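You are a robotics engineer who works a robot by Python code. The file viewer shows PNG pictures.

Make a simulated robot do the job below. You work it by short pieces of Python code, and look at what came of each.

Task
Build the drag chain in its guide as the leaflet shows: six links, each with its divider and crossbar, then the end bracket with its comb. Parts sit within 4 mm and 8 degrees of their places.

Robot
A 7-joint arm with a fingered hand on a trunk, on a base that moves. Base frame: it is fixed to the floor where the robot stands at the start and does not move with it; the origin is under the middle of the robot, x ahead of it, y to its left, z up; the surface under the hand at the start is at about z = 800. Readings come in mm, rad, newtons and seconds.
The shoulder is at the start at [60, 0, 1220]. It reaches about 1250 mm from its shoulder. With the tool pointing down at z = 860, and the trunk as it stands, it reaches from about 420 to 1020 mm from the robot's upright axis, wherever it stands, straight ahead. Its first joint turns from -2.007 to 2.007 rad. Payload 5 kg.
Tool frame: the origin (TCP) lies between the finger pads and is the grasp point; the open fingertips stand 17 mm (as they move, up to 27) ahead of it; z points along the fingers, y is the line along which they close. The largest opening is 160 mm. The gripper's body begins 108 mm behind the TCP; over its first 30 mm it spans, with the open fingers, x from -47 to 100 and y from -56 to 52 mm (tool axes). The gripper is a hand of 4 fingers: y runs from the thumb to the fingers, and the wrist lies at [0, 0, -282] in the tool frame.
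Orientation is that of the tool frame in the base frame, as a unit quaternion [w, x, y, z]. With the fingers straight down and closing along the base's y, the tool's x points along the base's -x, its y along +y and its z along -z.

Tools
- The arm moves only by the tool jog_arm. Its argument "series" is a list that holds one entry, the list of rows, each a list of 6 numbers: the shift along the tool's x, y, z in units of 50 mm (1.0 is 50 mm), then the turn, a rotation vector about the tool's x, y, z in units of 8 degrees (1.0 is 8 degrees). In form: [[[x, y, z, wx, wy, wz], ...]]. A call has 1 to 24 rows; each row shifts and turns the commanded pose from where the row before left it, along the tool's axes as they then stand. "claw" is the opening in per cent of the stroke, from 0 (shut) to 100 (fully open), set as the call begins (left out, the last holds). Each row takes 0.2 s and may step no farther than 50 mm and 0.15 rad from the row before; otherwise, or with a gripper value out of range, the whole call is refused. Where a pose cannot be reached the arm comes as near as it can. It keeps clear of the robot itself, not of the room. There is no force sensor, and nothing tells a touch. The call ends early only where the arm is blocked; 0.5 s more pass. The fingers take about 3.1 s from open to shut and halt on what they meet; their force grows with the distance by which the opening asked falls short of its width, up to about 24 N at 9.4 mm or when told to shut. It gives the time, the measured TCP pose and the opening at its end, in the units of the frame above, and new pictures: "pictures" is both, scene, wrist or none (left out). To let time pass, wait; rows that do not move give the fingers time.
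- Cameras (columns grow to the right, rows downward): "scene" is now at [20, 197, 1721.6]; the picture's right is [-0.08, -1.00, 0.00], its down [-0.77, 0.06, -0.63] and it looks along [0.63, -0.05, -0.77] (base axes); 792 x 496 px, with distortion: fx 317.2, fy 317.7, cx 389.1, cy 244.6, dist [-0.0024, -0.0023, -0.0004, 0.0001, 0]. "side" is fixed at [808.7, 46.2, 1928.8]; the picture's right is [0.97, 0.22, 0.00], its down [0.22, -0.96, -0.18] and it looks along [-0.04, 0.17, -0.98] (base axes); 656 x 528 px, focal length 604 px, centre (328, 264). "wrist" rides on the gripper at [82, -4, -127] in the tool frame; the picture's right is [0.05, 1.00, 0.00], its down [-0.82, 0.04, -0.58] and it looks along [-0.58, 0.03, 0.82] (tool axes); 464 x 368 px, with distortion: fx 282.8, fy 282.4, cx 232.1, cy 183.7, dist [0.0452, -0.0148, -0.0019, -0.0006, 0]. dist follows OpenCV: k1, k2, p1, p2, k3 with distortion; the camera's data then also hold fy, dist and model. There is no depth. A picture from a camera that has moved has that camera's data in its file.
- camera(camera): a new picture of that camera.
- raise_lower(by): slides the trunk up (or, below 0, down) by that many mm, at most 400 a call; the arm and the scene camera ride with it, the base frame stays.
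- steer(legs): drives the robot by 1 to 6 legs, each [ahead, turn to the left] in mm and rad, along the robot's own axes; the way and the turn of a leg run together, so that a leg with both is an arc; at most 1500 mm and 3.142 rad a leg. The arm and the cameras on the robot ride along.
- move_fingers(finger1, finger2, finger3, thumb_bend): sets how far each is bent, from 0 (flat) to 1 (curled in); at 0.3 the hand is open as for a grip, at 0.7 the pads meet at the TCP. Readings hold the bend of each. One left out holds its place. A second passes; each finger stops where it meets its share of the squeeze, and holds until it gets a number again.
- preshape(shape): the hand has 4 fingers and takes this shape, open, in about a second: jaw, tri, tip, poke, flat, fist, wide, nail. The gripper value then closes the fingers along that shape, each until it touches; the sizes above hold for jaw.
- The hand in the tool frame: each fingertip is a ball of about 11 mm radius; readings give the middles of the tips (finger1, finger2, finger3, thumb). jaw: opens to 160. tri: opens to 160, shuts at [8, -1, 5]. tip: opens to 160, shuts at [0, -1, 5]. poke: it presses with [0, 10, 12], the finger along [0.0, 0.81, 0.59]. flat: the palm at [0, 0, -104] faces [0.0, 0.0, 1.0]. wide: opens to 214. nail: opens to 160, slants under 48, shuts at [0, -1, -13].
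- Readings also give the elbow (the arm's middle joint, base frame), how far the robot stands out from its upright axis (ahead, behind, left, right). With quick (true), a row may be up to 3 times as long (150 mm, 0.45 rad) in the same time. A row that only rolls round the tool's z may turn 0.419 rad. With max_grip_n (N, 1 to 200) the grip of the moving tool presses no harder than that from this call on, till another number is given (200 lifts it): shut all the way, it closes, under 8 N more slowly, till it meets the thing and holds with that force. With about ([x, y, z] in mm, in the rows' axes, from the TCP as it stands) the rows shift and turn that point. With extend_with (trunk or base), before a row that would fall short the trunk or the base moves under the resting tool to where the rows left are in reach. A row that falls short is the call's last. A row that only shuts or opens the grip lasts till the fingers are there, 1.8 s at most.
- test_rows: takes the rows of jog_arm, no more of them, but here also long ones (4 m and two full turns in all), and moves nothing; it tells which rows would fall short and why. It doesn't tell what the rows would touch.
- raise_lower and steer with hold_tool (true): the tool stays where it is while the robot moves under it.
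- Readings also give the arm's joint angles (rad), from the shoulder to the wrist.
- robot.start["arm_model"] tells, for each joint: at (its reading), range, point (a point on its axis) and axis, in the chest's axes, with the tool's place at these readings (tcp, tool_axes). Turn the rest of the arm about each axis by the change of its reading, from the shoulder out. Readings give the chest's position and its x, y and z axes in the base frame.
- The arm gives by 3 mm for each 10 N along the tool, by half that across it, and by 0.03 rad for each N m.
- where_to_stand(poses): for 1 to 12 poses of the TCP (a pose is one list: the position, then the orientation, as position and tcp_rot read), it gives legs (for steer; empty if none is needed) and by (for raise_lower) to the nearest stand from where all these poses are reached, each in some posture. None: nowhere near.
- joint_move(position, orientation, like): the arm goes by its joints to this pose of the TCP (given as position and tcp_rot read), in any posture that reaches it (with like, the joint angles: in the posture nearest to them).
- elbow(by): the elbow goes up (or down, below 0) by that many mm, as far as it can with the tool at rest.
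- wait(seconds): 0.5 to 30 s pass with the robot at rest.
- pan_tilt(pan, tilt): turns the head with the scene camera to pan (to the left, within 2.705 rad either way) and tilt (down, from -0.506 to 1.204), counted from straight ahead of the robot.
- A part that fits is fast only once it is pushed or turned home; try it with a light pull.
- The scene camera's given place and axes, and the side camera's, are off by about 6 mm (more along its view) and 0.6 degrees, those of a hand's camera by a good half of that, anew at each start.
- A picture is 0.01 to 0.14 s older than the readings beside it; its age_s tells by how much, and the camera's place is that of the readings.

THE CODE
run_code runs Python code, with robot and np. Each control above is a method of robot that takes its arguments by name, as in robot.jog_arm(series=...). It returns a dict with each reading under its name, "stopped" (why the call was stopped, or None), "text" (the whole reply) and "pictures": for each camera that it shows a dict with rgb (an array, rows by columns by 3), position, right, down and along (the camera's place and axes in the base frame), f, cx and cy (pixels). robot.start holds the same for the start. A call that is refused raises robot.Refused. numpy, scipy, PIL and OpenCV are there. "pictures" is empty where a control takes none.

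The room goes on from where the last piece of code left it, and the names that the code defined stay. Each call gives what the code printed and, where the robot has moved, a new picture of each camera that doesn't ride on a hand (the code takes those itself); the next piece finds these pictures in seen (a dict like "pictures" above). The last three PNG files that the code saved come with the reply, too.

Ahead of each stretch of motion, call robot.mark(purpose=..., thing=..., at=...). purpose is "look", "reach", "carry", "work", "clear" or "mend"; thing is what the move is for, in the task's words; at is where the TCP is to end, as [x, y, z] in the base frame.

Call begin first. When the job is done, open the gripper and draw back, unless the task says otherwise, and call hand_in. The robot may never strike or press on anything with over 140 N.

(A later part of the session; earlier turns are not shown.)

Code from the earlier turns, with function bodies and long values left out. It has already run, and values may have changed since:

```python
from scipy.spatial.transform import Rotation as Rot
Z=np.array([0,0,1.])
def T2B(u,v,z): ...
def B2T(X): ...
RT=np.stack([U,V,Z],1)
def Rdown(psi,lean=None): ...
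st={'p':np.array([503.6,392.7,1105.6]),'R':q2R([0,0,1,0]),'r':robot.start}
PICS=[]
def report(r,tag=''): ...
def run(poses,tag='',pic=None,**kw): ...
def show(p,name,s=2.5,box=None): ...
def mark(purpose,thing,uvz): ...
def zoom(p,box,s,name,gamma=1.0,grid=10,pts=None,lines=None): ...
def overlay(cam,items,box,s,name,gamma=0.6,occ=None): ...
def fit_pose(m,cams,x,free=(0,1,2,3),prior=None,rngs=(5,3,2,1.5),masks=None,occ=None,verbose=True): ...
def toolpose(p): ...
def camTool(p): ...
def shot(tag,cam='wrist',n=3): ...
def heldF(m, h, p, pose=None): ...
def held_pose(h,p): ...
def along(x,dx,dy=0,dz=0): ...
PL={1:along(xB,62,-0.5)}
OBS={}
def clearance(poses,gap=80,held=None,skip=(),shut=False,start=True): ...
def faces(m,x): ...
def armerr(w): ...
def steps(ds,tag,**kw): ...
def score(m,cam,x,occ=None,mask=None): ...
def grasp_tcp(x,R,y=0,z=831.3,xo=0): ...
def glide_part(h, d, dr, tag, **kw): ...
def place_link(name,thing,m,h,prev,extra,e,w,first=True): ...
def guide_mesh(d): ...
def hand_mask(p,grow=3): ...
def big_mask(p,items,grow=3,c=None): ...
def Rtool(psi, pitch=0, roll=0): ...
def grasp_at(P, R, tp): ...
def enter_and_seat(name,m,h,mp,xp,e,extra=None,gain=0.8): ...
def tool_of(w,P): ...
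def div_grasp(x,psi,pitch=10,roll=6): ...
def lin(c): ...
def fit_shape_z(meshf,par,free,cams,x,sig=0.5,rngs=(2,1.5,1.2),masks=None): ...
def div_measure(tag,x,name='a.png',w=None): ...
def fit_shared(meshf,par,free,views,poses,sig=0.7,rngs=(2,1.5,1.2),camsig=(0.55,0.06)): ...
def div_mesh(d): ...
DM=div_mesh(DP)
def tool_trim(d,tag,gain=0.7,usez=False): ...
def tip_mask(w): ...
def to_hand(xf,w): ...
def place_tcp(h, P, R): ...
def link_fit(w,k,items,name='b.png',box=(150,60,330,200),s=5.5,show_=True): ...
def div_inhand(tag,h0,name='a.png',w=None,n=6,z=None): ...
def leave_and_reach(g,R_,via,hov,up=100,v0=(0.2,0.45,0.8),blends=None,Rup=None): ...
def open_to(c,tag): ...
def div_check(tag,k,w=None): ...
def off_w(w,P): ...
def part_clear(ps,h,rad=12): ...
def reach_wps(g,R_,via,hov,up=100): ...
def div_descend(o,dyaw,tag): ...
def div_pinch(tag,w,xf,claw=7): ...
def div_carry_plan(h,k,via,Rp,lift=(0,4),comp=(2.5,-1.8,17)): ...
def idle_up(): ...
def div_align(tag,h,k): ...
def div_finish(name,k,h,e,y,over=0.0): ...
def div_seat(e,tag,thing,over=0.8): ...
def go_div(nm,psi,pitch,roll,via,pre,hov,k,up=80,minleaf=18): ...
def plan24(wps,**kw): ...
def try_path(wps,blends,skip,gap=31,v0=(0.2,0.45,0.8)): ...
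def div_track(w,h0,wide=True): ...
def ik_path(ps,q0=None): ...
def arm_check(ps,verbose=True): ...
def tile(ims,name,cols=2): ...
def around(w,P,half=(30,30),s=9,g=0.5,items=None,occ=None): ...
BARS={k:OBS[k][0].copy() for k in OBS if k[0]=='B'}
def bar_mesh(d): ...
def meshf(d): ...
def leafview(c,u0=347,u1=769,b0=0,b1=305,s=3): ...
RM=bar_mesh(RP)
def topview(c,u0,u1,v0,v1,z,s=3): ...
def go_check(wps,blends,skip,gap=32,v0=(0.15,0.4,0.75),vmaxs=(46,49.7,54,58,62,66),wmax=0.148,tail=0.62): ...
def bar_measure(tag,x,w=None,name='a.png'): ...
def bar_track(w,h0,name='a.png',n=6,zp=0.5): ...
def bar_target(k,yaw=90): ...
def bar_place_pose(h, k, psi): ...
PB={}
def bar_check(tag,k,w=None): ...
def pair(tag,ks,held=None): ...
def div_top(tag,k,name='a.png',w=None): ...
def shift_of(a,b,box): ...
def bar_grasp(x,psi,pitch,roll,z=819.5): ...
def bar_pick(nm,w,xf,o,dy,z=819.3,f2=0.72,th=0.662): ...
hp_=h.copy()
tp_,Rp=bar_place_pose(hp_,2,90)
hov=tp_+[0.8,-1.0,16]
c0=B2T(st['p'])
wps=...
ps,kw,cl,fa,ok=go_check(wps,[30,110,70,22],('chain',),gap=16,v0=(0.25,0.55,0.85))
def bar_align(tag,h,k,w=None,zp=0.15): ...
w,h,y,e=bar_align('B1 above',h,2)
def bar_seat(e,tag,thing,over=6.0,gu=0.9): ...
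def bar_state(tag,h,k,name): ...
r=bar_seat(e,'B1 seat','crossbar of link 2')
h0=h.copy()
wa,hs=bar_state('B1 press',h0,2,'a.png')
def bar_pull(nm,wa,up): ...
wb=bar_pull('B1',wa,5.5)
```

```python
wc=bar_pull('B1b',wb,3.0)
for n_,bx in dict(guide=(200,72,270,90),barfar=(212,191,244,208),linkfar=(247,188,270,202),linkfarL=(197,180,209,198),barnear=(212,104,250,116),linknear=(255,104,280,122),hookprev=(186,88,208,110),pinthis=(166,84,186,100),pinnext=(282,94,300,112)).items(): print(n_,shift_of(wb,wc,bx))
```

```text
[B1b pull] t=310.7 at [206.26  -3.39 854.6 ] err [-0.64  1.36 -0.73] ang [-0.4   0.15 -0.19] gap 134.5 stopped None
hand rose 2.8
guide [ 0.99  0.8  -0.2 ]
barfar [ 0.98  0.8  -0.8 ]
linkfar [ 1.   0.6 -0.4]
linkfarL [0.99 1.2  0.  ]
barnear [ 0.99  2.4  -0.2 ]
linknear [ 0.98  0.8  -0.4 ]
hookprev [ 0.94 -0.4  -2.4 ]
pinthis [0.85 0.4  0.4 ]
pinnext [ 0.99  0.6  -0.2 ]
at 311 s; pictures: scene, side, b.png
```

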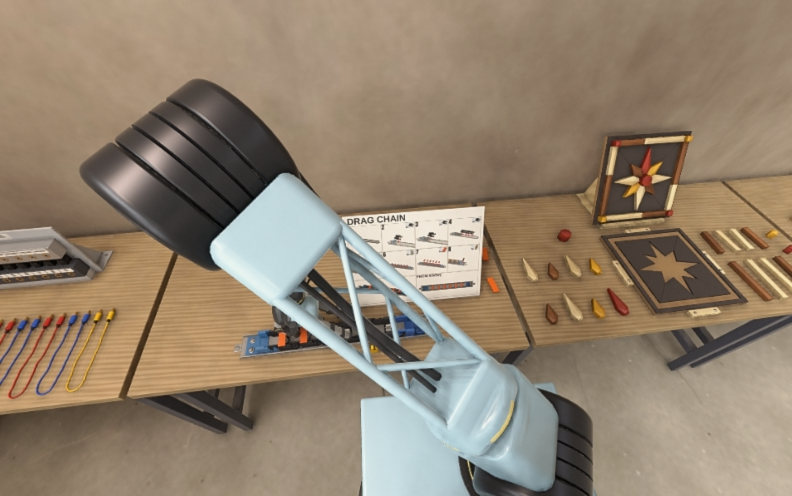

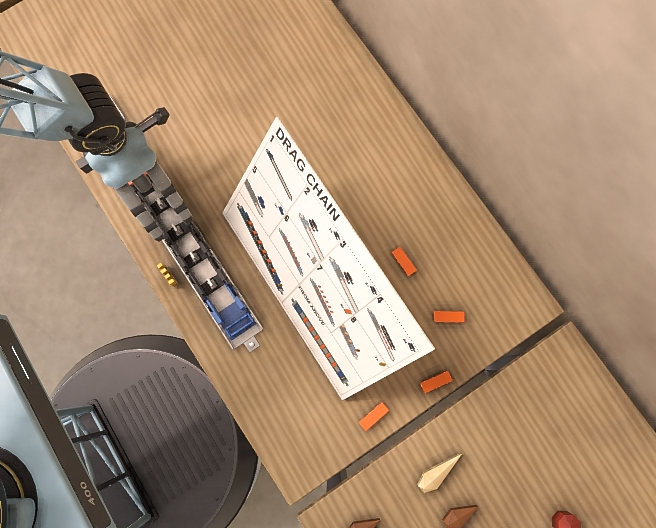

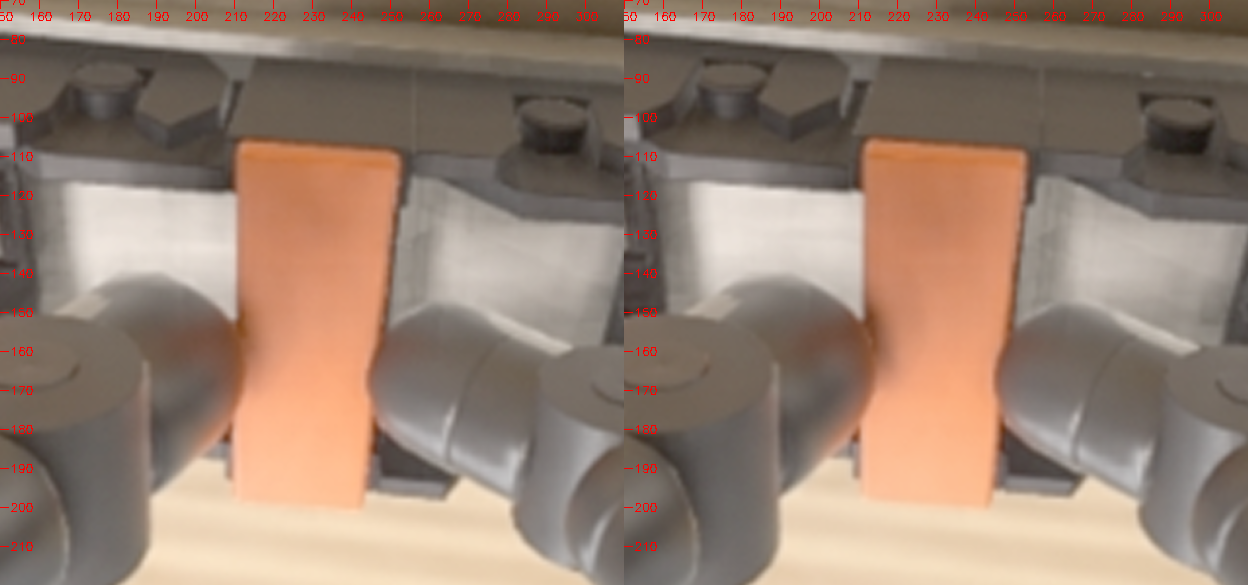

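```python
def bar_done(nm,k,down):
    r=steps([(0,0,-down*0.5),(0,0,-down*0.85),(0,0,-down)],nm+' back')
    mark('clear','crossbar of link %d'%k,B2T(st['p']));r=open_to(21.5,nm+' open');return bar_check(nm+' open',k)
w=bar_done('B1',2,6.0)
```

```text
[B1 back] t=311.7 at [207.32  -3.21 850.1 ] err [0.43 1.54 0.77] ang [-0.29  0.11 -0.19] gap 136.1 stopped None
[B1 open] t=312.5 at [205.72  -4.86 848.7 ] err [-1.18 -0.1  -0.63] ang [-0.34  0.   -0.19] gap 19.5 stopped None
best [205.46  -2.64 831.43  90.29   0.     0.  ] score 7.35
link 2 [205.51  -2.02 803.     0.05   0.     0.  ] with z [205.61  -2.12 802.52   0.38   0.     0.  ] score 4.16
bar - place [-0.15 -0.52 -0.59 -0.09]
at 313 s; pictures: scene, side, a.png
```

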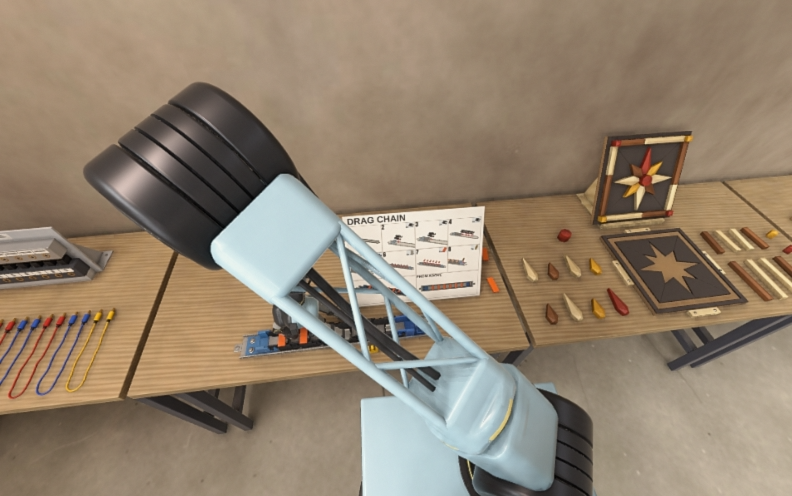

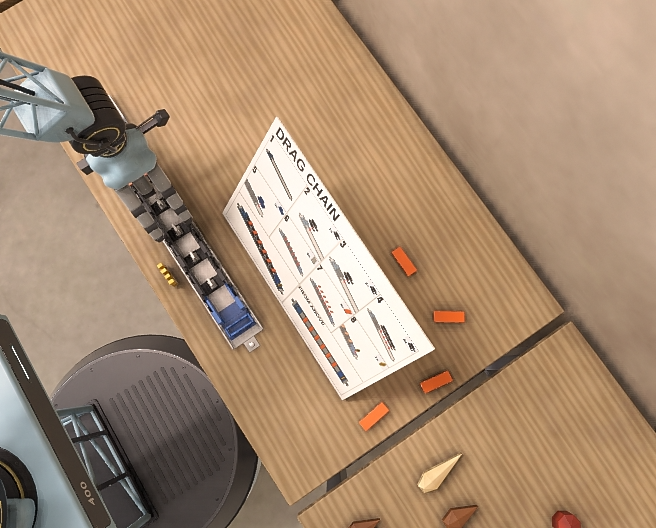

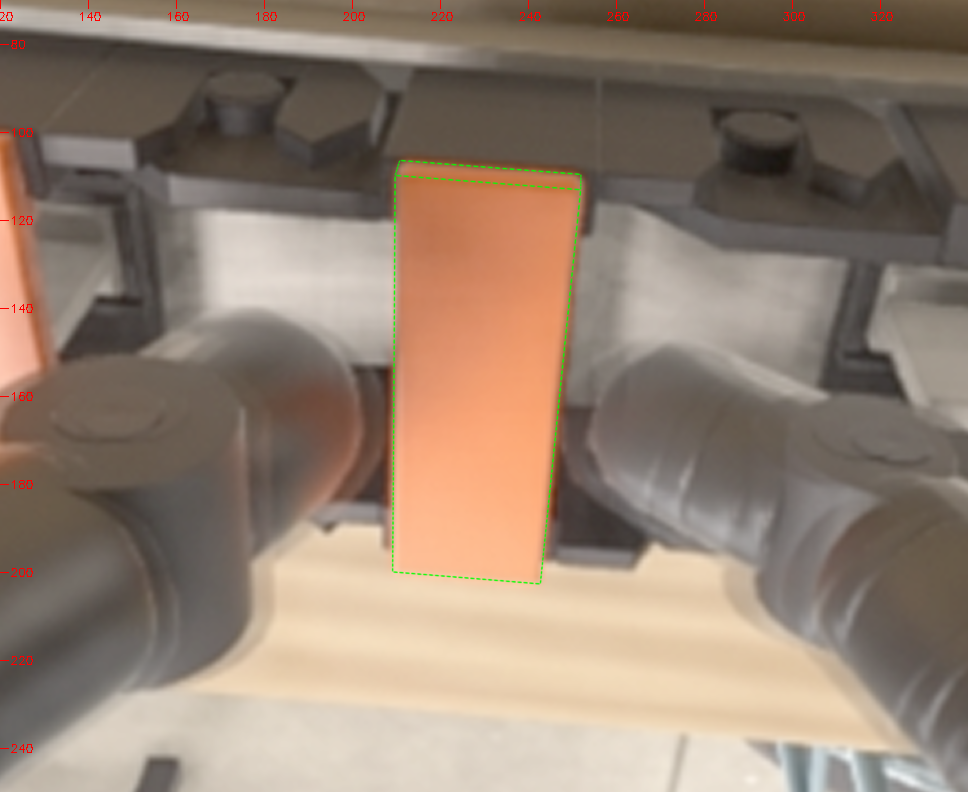

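```python
g,R_=bar_grasp(BARS['B2'],180.2,-4,-0.5,z=820.6);c0=B2T(st['p'])
wps=[((c0[0],c0[1],895),st['R']),((380,105,1115),Rtool(125,-4,0)),((605,360,1125),Rtool(175,-4,-1)),(tuple(g+[-3,10,100]),R_),(tuple(g+[-0.5,-1,16]),R_)]
ps,kw,cl,fa,ok=go_check(wps,[22,130,110,45],('chain','B2'),gap=34)
print(clearance([(T2B(*g),R_)],gap=34,start=False,skip=('B2',)));fa2=arm_check(ps+[(T2B(*g),R_)])[0]
assert ok and min(v[0] for k,v in cl.items() if k!='table')>15 and fa2>20
mark('reach','crossbar of link 3',g);r=run(ps,'B2 hover',**kw);print(r['joint angles'],r['fingertips'])
w,xf,o,dy,d=bar_measure('B2 hover',BARS['B2']);show(w,'b.png',2)
```

```text
24 vmax 49.7 {'leaflet': (26.8, 18, [0.0, -61.0, -58.0]), 'table': (19.4, 24, [0.0, 28.0, 6.0]), 'rib1': (-3.1, 6, [30.0, 124.0, -14.0])}
forearm (41.2, 23) end q [-0.26  0.96 -0.31  1.65  0.33  0.6  -0.24] margin [0.79 0.73 1.94 0.43 2.   0.98 1.42] min|j6| 0.40 max step [0.1  0.06 0.06 0.09 0.1  0.09 0.19] elbow [ 517.   39. 1474.]
every row is in reach
{'leaflet': (29.3, 0, [0.0, 0.0, -256.0]), 'table': (3.4, 0, [0.0, 28.0, 6.0]), 'forearm': (30.1, 0, None)}
forearm (31.8, 24) end q [-0.25  0.98 -0.3   1.64  0.33  0.58 -0.24] margin [0.79 0.73 1.94 0.43 2.   0.98 1.42] min|j6| 0.40 max step [0.1  0.06 0.06 0.09 0.1  0.09 0.19] elbow [ 518.   45. 1462.]
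Traceback (most recent call last):
  File "code177", line 5, in <module>
    assert ok and min(v[0] for k,v in cl.items() if k!='table')>15 and fa2>20
           ^^^^^^^^^^^^^^^^^^^^^^^^^^^^^^^^^^^^^^^^^^^^^^^^^^^^^^^^^^^^^^^^^^
AssertionError
at 313 s; pictures: scene, side
```

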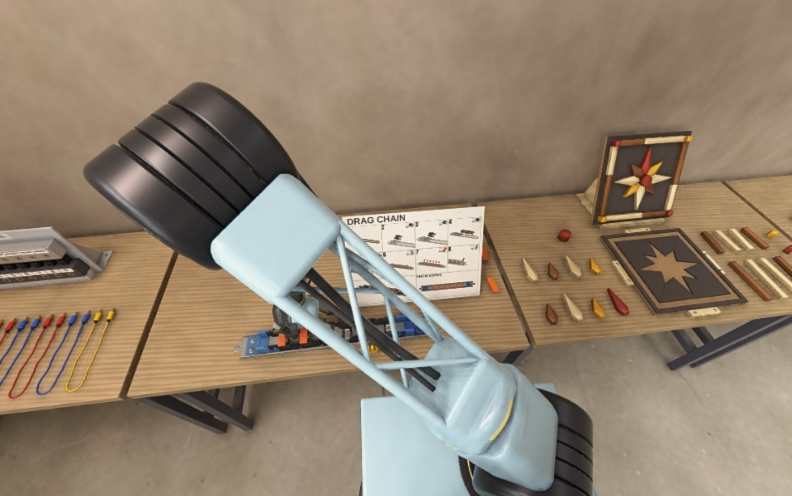

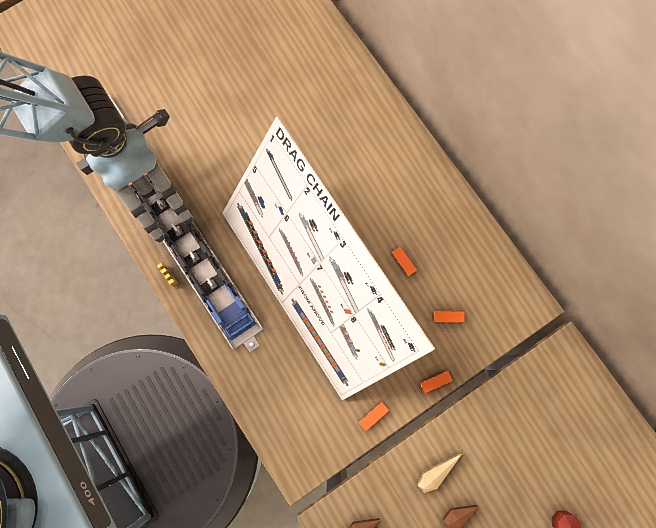

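```python
import inspect
for nm,u in(('rib1',420),('rib2',682)): OBS[nm]=(np.array([u,245,799.8,0,0,0.]),(5,21),230)
c0=B2T(st['p']);g,R_=bar_grasp(BARS['B2'],180.2,-4,-0.5,z=820.6)
wps=[(np.r_[c0[:2],895],st['R']),((380,105,1115),Rtool(125,-4,0)),((605,360,1125),Rtool(175,-4,-1)),(g+[-3,10,100],R_),(g+[-0.5,-1,16],R_)]
ps,kw,cl,fa,ok=go_check(wps,[22,130,110,45],('chain','B2'),wmax=0.2)
print(kw,ok)
good=ok and fa>20 and all(v[0]>12 for k,v in cl.items() if k!='table') and len(ps)<=24
print(good)
if good:
    mark('reach','crossbar of link 3',g);r=run(ps,'B2 hover',**kw)
    w,xf,o,dy,d=bar_measure('B2 hover',BARS['B2'])
```

```text
24 vmax 49.7 {'leaflet': (26.9, 17, [0.0, -60.0, -58.0]), 'table': (19.4, 24, [0.0, 26.0, 6.0])}
forearm (41.2, 23) end q [-0.26  0.96 -0.31  1.65  0.33  0.6  -0.24] margin [0.79 0.73 1.94 0.43 2.   0.98 1.42] min|j6| 0.40 max step [0.1  0.06 0.06 0.09 0.1  0.09 0.2 ] elbow [ 517.   39. 1474.]
every row is in reach
{'quick': True} True
True
[B2 hover] t=317.7 at [615.97 321.85 837.4 ] err [-1.43  1.33  0.8 ] ang [-0.08 -0.17  0.17] gap 33.8 stopped None
best [618.99 321.62 799.8    0.2    0.     0.  ] score 6.75
with z [618.78 321.61 800.22] offset [  2.57   0.03 -20.56] tool [-2.56  0.02  0.18] dyaw -0.1 arm [-1.33  0.71  0.54]
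at 318 s; pictures: scene, side, a.png
```

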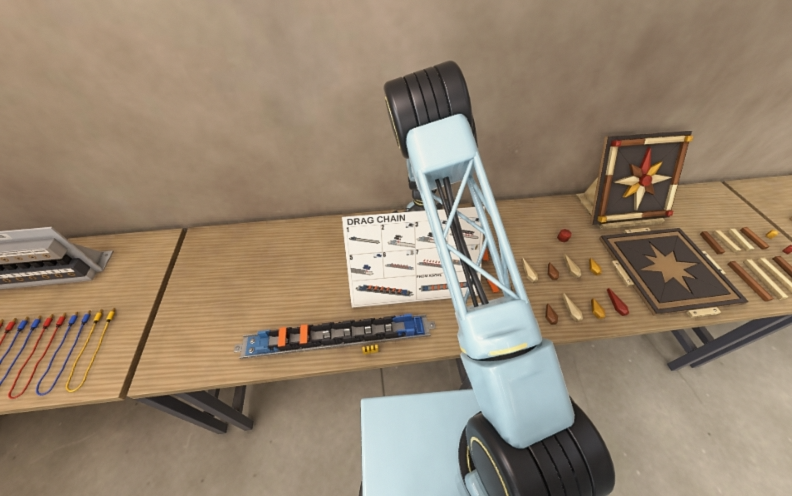

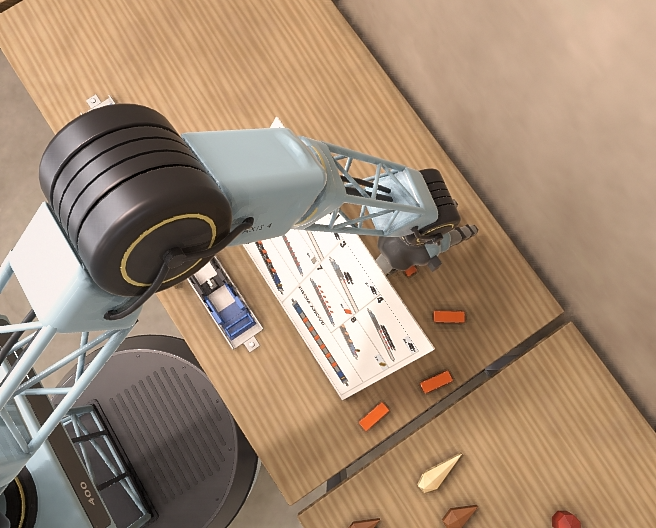

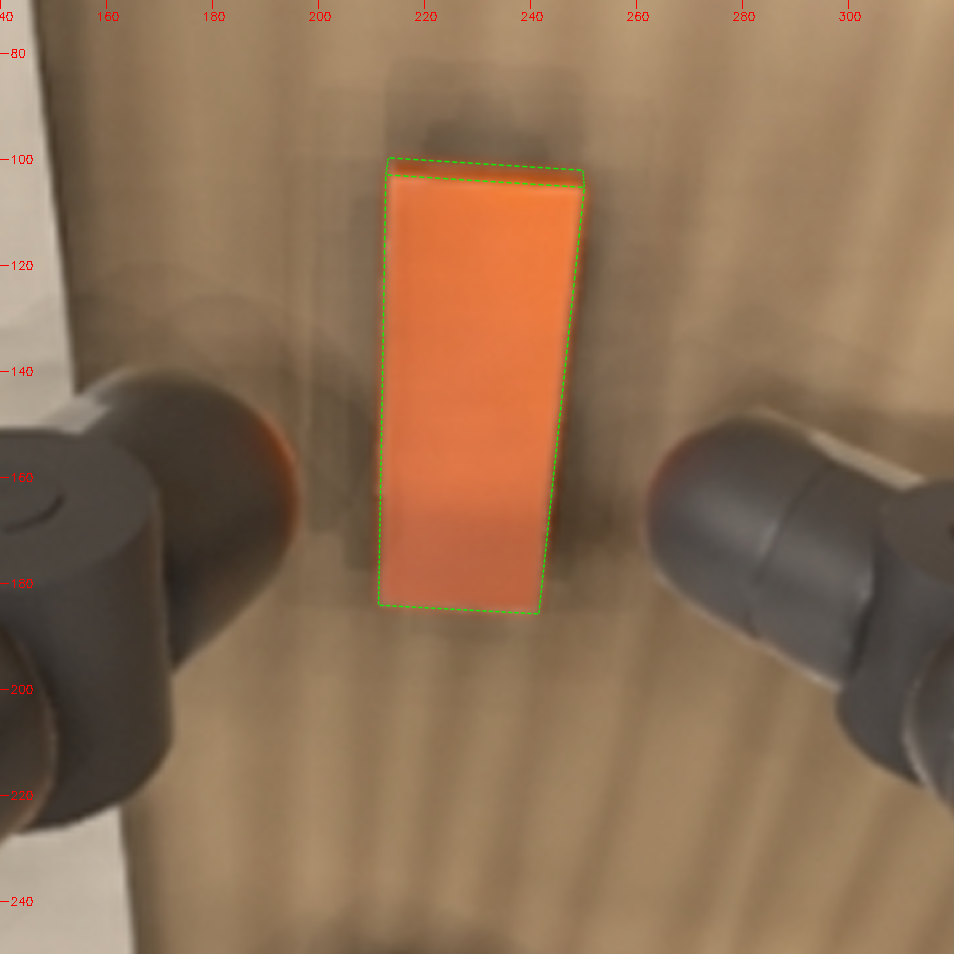

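```python
w,xf,h=bar_pick('B2',w,xf,o,dy,z=820.6,th=0.665)
print(h)
```

```text
[B2 down] t=319.4 at [619.35 321.32 819.8 ] err [-0.62  0.77 -0.26] ang [-0.08 -0.17  0.29] gap 33.8 stopped None
[[29.8, 125.2, -14.5], [0.1, 28.7, 6.4], [-29.7, 125.0, -14.6], [0.1, -29.8, 4.1]]
best [619.1  321.32 799.8   -0.23   0.     0.  ] score 6.84
with z [618.78 321.32 800.41] offset [-0.5  -0.38 -3.25] tool [ 0.5  -0.38 -0.03] dyaw -0.5 arm [-0.72  0.8  -0.24]
z 819.8187603287976
[B2 grip] t=320.7 at [619.35 321.32 820.  ] err [-0.62  0.77 -0.06] ang [-0.08 -0.17  0.29] gap 135.6 stopped None
[0.02, 0.66, 0.01, 0.66] [[29.8, 125.2, -14.5], [-0.3, 18.2, 5.8], [-29.7, 125.0, -14.6], [0.4, -22.2, 4.3]]
best [   1.38    0.25   19.96 -179.74   -3.66 -178.31] score 6.32
top centre in tool [ 0.69 -0.08  9.09] world [619.61 321.32 800.     0.02  -0.47   1.07]
[   1.38    0.25   19.96 -179.74   -3.66 -178.31]
at 321 s; pictures: scene, side, b.png, a.png
```

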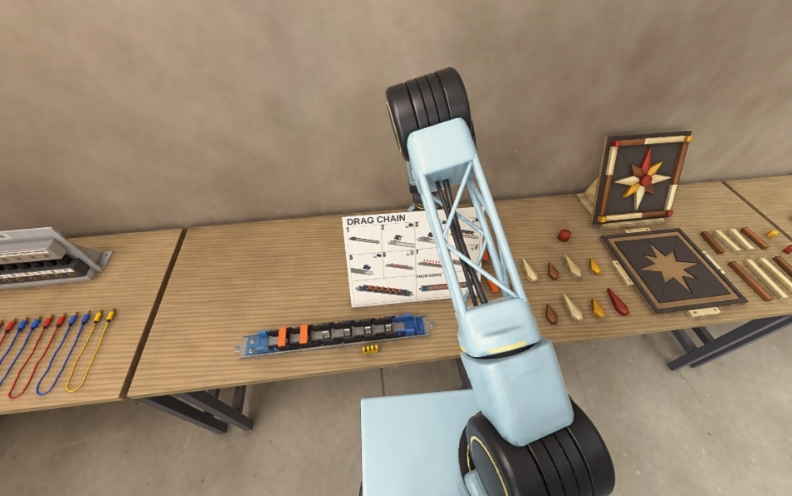

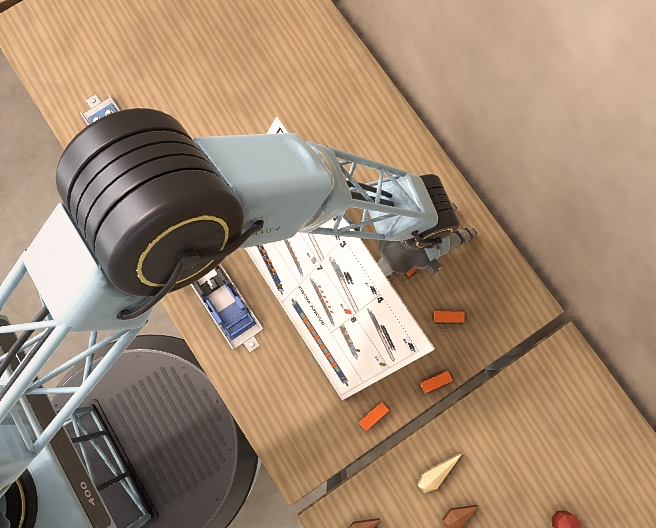

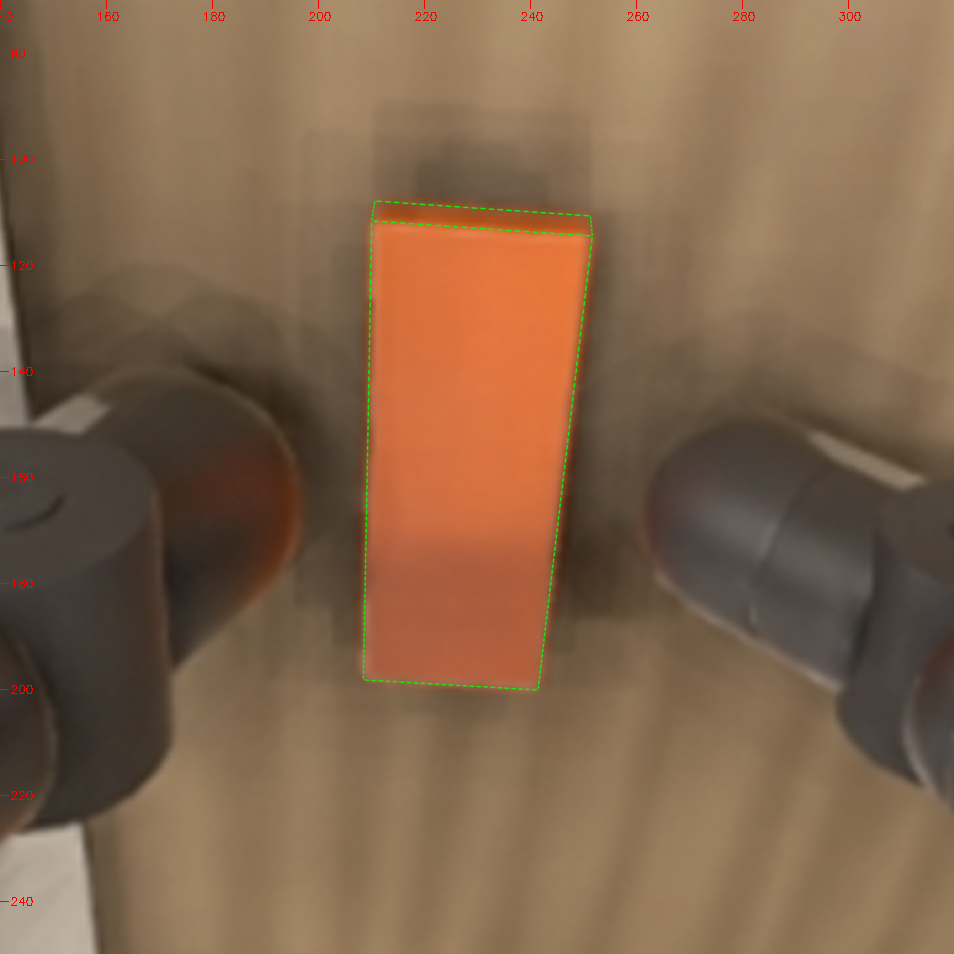

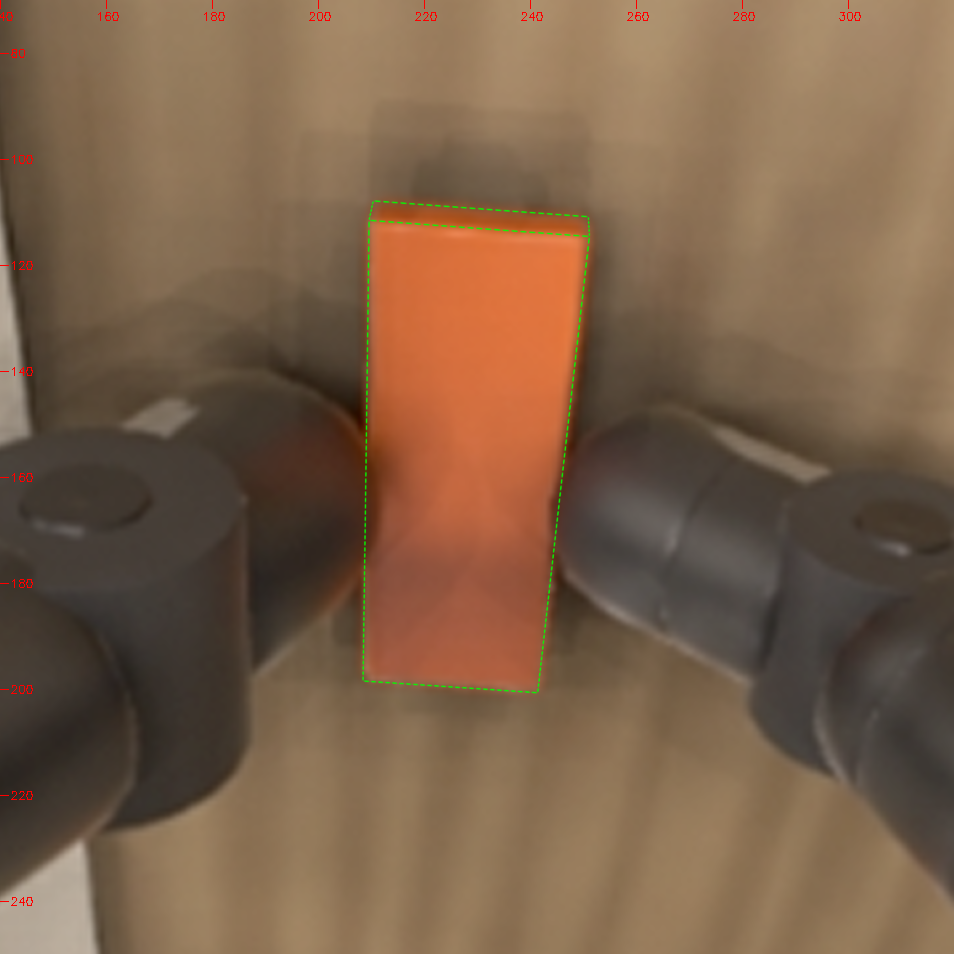

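```python
r=robot.move_fingers(finger2=0.72,thumb_bend=0.675);report(r,'B2 grip2');print(r['bend'],r['fingertips'])
w=shot('B2 grip2');h=bar_track(w,h)
# plan the carry
k=3;tp_,Rp=bar_place_pose(h,k,90);print(tp_,np.degrees(Rot.from_matrix(Rdown(90).T@Rp).as_rotvec()))
c0=B2T(st['p']);OBS.pop('B2',None)
wps=[(c0+[-2,8,95],st['R']),((605,360,1135),Rtool(175,-4,-1)),((400,100,1125),Rtool(120,-4,0)),(tp_+[4,0,70],Rp),(tp_+[0.8,-1,16],Rp)]
ps,kw,cl,fa,ok=go_check(wps,[45,110,130,30],('chain',),wmax=0.2,gap=20);print('part',part_clear(ps,h,30))
```

```text
[B2 grip2] t=321.7 at [619.34 321.18 820.3 ] err [-0.62  0.62  0.24] ang [-0.08 -0.17  0.29] gap 132.3 stopped None
[0.02, 0.65, 0.01, 0.68] [[29.8, 125.2, -14.5], [0.0, 19.4, 6.8], [-29.7, 125.0, -14.6], [0.0, -17.9, 4.0]]
best [   1.36    2.45   20.46 -179.76   -3.54 -179.25] score 6.39
top centre in tool [0.68 2.3  9.58] world [619.66 323.42 799.71   0.04  -0.59   0.13]
[264.04  -2.27 852.74] [ 0.76 -3.54 -0.27]
24 vmax 49.7 {'leaflet': (27.3, 6, [0.0, -58.0, -58.0]), 'table': (2.9, 0, [0.0, 20.0, 6.0])}
forearm (35.7, 0) end q [-1.08  0.73 -0.4   2.18  0.8   0.44  1.53] margin [0.81 0.71 1.9  0.38 2.06 0.96 1.42] min|j6| 0.44 max step [0.1  0.08 0.07 0.09 0.1  0.09 0.21] elbow [ 297. -186. 1566.]
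every row is in reach
part 14.755973007031244
at 322 s; pictures: scene, side, a.png
```

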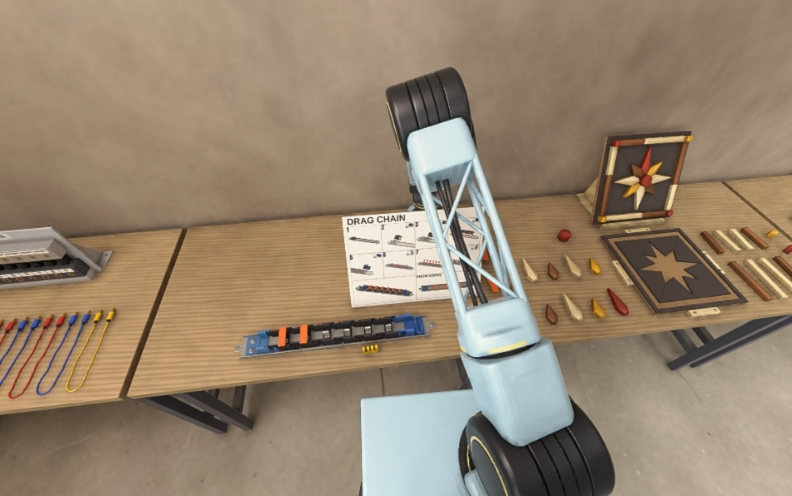

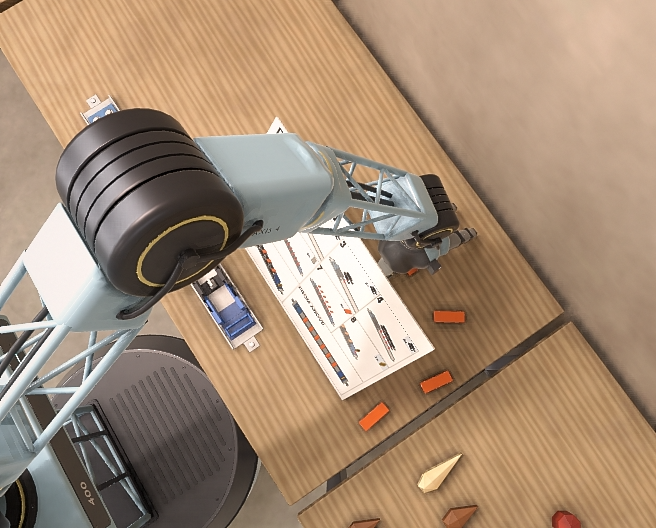

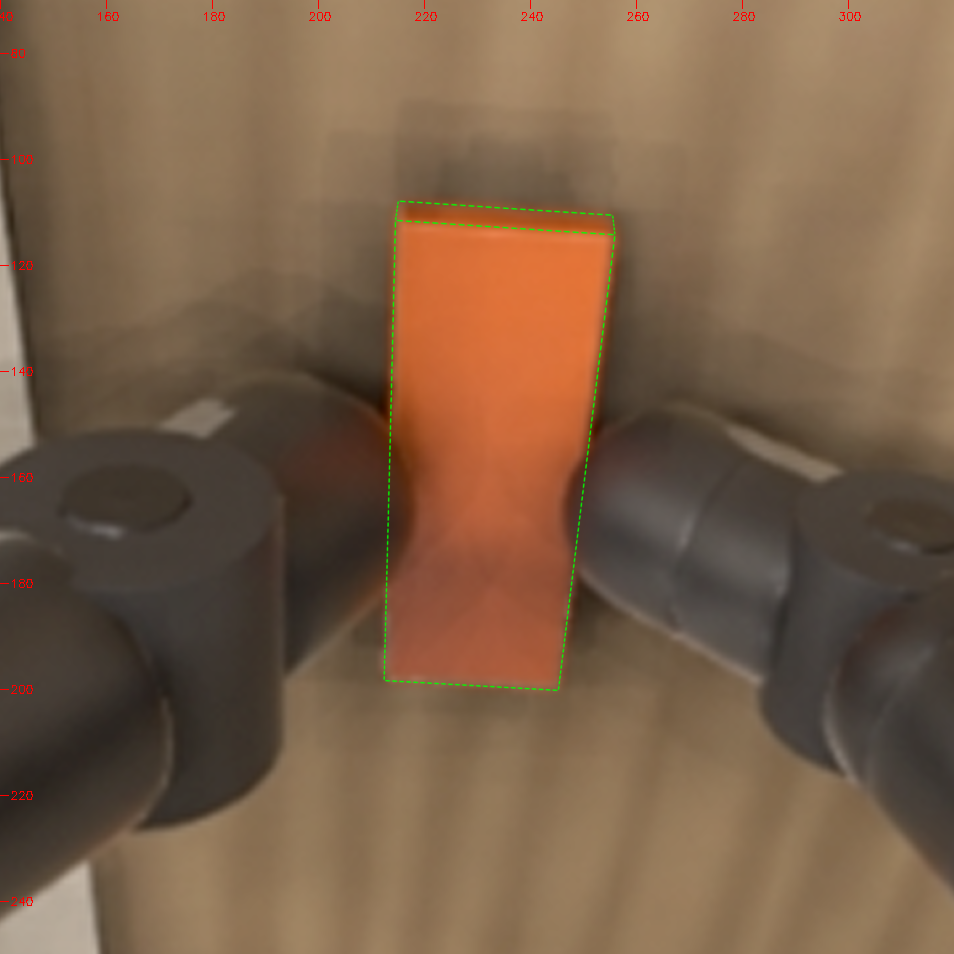

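```python
assert ok and fa>20
mark('carry','crossbar of link 3',tp_);r=run(ps,'B2 carry',**kw);print(r['fingertips'])
w,h,y,e=bar_align('B2 over 3',h,3)
```

```text
[B2 carry] t=327.0 at [265.08  -2.47 867.  ] err [ 0.24  0.8  -1.74] ang [ 0.2   0.18 -0.14] gap 131.4 stopped None
[[29.8, 125.2, -14.5], [-0.6, 20.1, 7.4], [-29.7, 125.0, -14.6], [0.1, -16.3, 4.1]]
best [   1.57    2.59   22.52 -179.66   -3.5  -181.53] score 6.45
top centre in tool [ 0.9   2.88 11.64] world [266.31  -2.66 844.92 -90.21   0.08  -2.48]
link 3 [267.55  -1.46 803.     0.25   0.     0.  ] with z [267.74  -1.33 802.88   0.73   0.     0.  ] score 4.06
bar - place [-1.14 -1.34 12.53 -0.94  0.08 -2.48] arm [-0.74  0.38 -1.21]
at 327 s; pictures: scene, side, a.png, b.png
```

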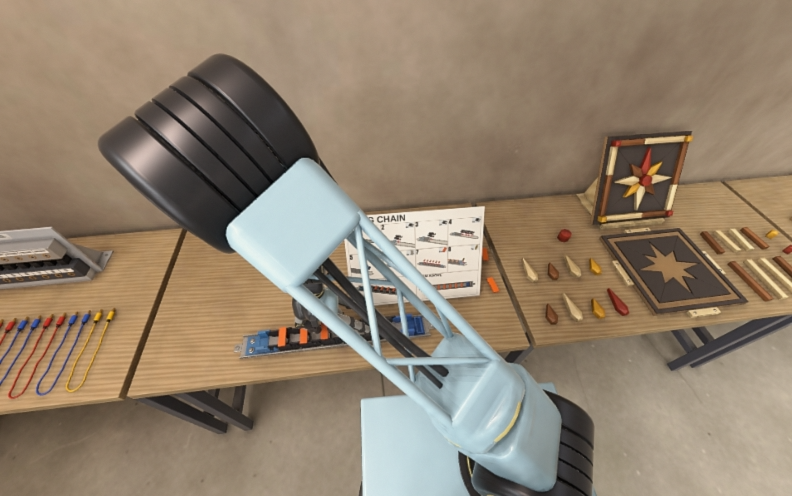

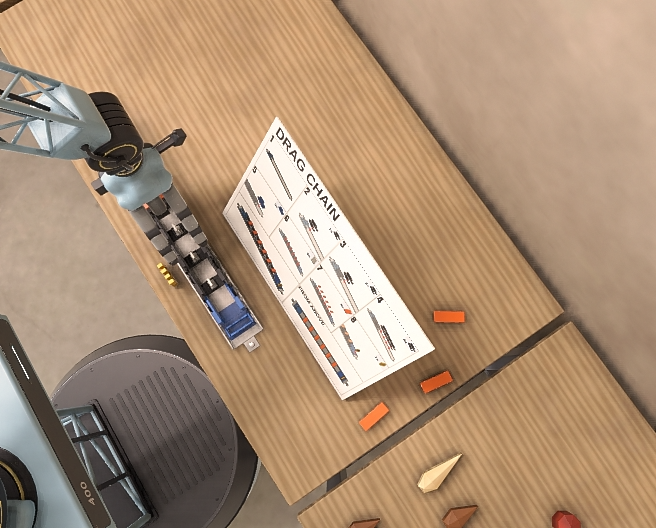

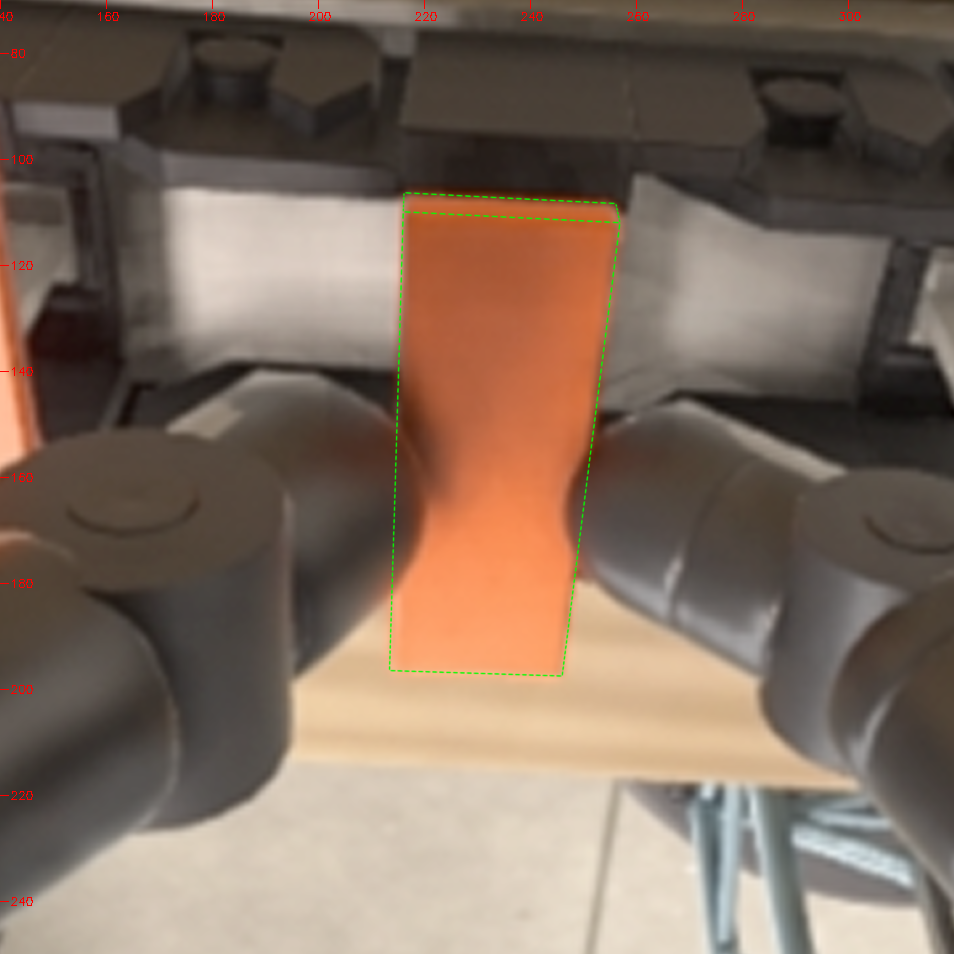

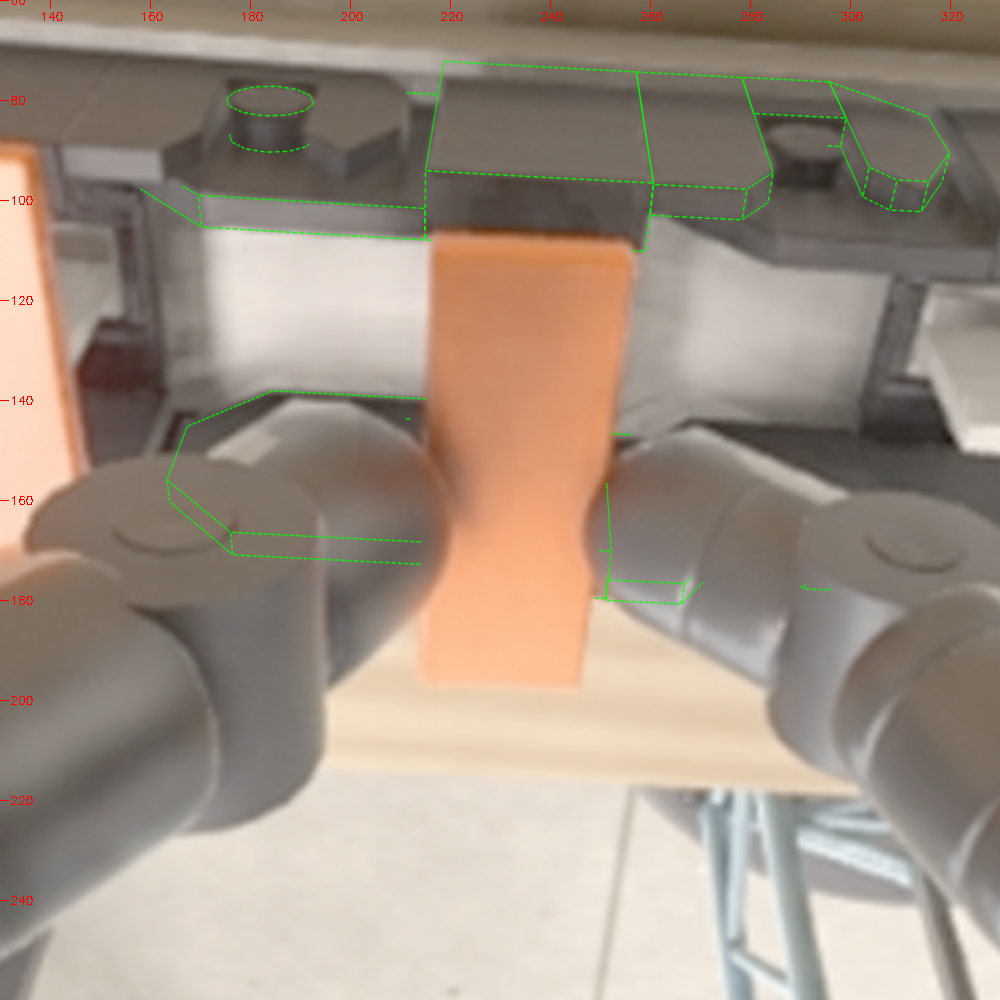

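```python
PL[3][:2]=y[:2]
r=bar_seat(e,'B2 seat','crossbar of link 3');print(r['fingertips'])
h_=h.copy();h_[2]-=3
wa,hs=bar_state('B2 seated',h_,3,'a.png')
```

```text
[B2 seat] t=329.2 at [266.61  -1.03 852.3 ] err [0.74 0.9  2.1 ] ang [ 0.11 -0.01 -0.37] gap 135.3 stopped None
[[29.8, 125.2, -14.5], [0.6, 18.0, 6.7], [-29.7, 125.0, -14.6], [-0.6, -21.0, 3.9]]
best [   4.3     0.68   15.8  -179.57   -8.62 -180.28] score 7.21
top centre in tool [2.67 0.72 5.02] world [267.05   2.36 835.67 -89.86   5.19  -1.05]
link 3 [267.71  -0.83 803.     0.25   0.     0.  ] with z [267.72  -1.12 802.32   0.19   0.     0.  ] score 4.50
bar - place [-0.67  3.48  3.85 -0.04  5.19 -1.05] arm [0.77 0.93 1.5 ]
at 329 s; pictures: scene, side, a.png
```

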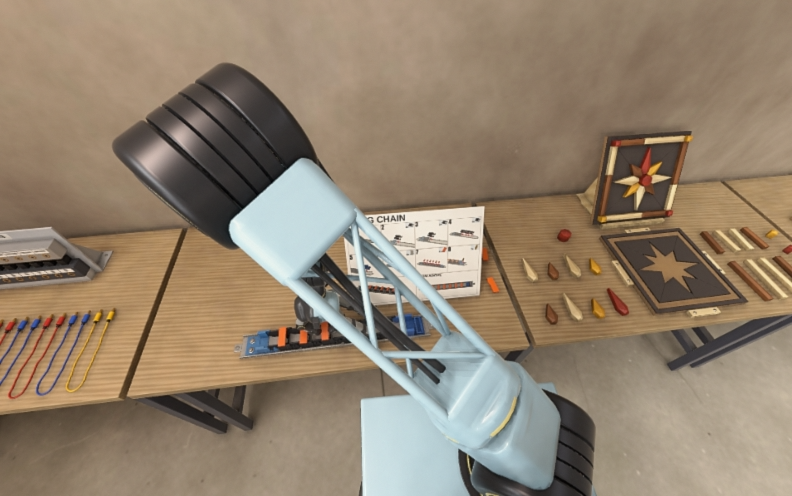

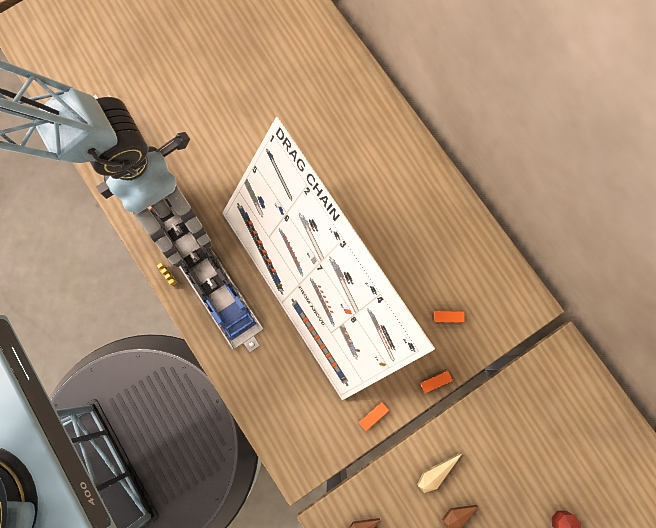

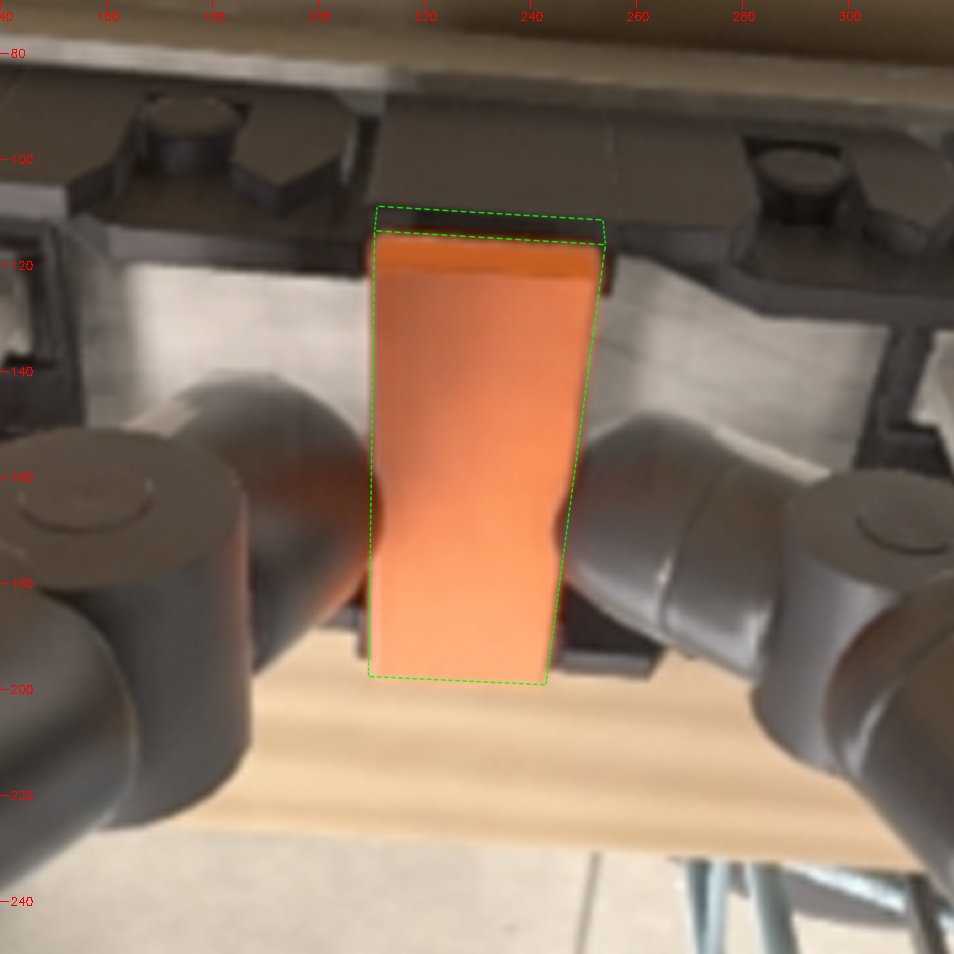

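```python
print(st['r']['time'],B2T(st['p']),B2T(np.array(st['r']['position'])))
print([(i,p['tag']) for i,p in enumerate(PICS)][-30:])
c=camTool(wa);mk=tip_mask(wa);res=[]
for dz in(16,19,22):
  for pt in(-12,-4,4,10):
    x0=np.array([1.0,0.7,dz,-179.7,pt,-180.])
    y_=fit_pose(RM,[c],x0,prior=[3,3,3,5,8,2],masks=[mk],rngs=(4,2.5,1.5,1.2),verbose=False)
    res.append((score(RM,c,y_,None,mk),y_))
res.sort(key=lambda a:-a[0])
for s_,y_ in res[:8]: print('%.2f'%s_,y_,held_pose(y_,wa))
overlay(c,[(RM,res[0][1],(0,255,0))],(170,80,290,220),7,'a.png',0.6)
```

```text
329.2 [265.87  -1.93 850.2 ] [266.61  -1.03 852.3 ]
[(124, 'B3 above'), (125, 'B3 seat'), (126, 'B3 press'), (127, 'B3 pull'), (128, 'side pull'), (129, 'scene pull'), (130, 'B3 open'), (131, 'D top'), (132, 'D press'), (133, 'D around'), (134, 'D trim'), (135, 'D pinch'), (136, 'D pull'), (137, 'D back'), (138, 'B1 hover'), (139, 'B1 down'), (140, 'B1 grip'), (141, 'B1 grip2'), (142, 'B1 lift'), (143, 'B1 above'), (144, 'B1 press'), (145, 'B1 pull'), (146, 'B1b pull'), (147, 'B1 open'), (148, 'B2 hover'), (149, 'B2 down'), (150, 'B2 grip'), (151, 'B2 grip2'), (152, 'B2 over 3'), (153, 'B2 seated')]
7.35 [   3.25    0.6    15.8  -179.86  -12.   -180.  ] [266.99   1.31 835.73 -89.61   8.57  -0.79]
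7.35 [   3.26    0.6    15.79 -179.86  -12.   -180.  ] [266.99   1.32 835.75 -89.61   8.57  -0.79]
7.35 [   3.26    0.6    15.79 -179.86  -12.   -180.  ] [266.99   1.32 835.74 -89.61   8.57  -0.79]
6.57 [  -0.78    0.47   18.63 -180.28   -4.   -180.  ] [266.87  -2.88 833.15 -89.08   0.58  -0.81]
6.06 [   0.34    0.46   22.26 -181.17   -4.   -180.  ] [266.8   -1.99 829.47 -88.2    0.59  -0.86]
5.90 [   0.37    0.14   22.22 -180.16   -4.   -180.  ] [266.48  -1.96 829.51 -89.2    0.58  -0.8 ]
5.37 [   0.77    0.25   14.78 -179.2     4.   -180.  ] [266.68  -1.11 836.9  -90.06  -7.43  -0.75]
5.25 [   0.22    0.34   19.62 -180.64    4.   -180.  ] [266.72  -1.95 832.1  -88.61  -7.41  -0.84]
at 329 s; pictures: a.png
```

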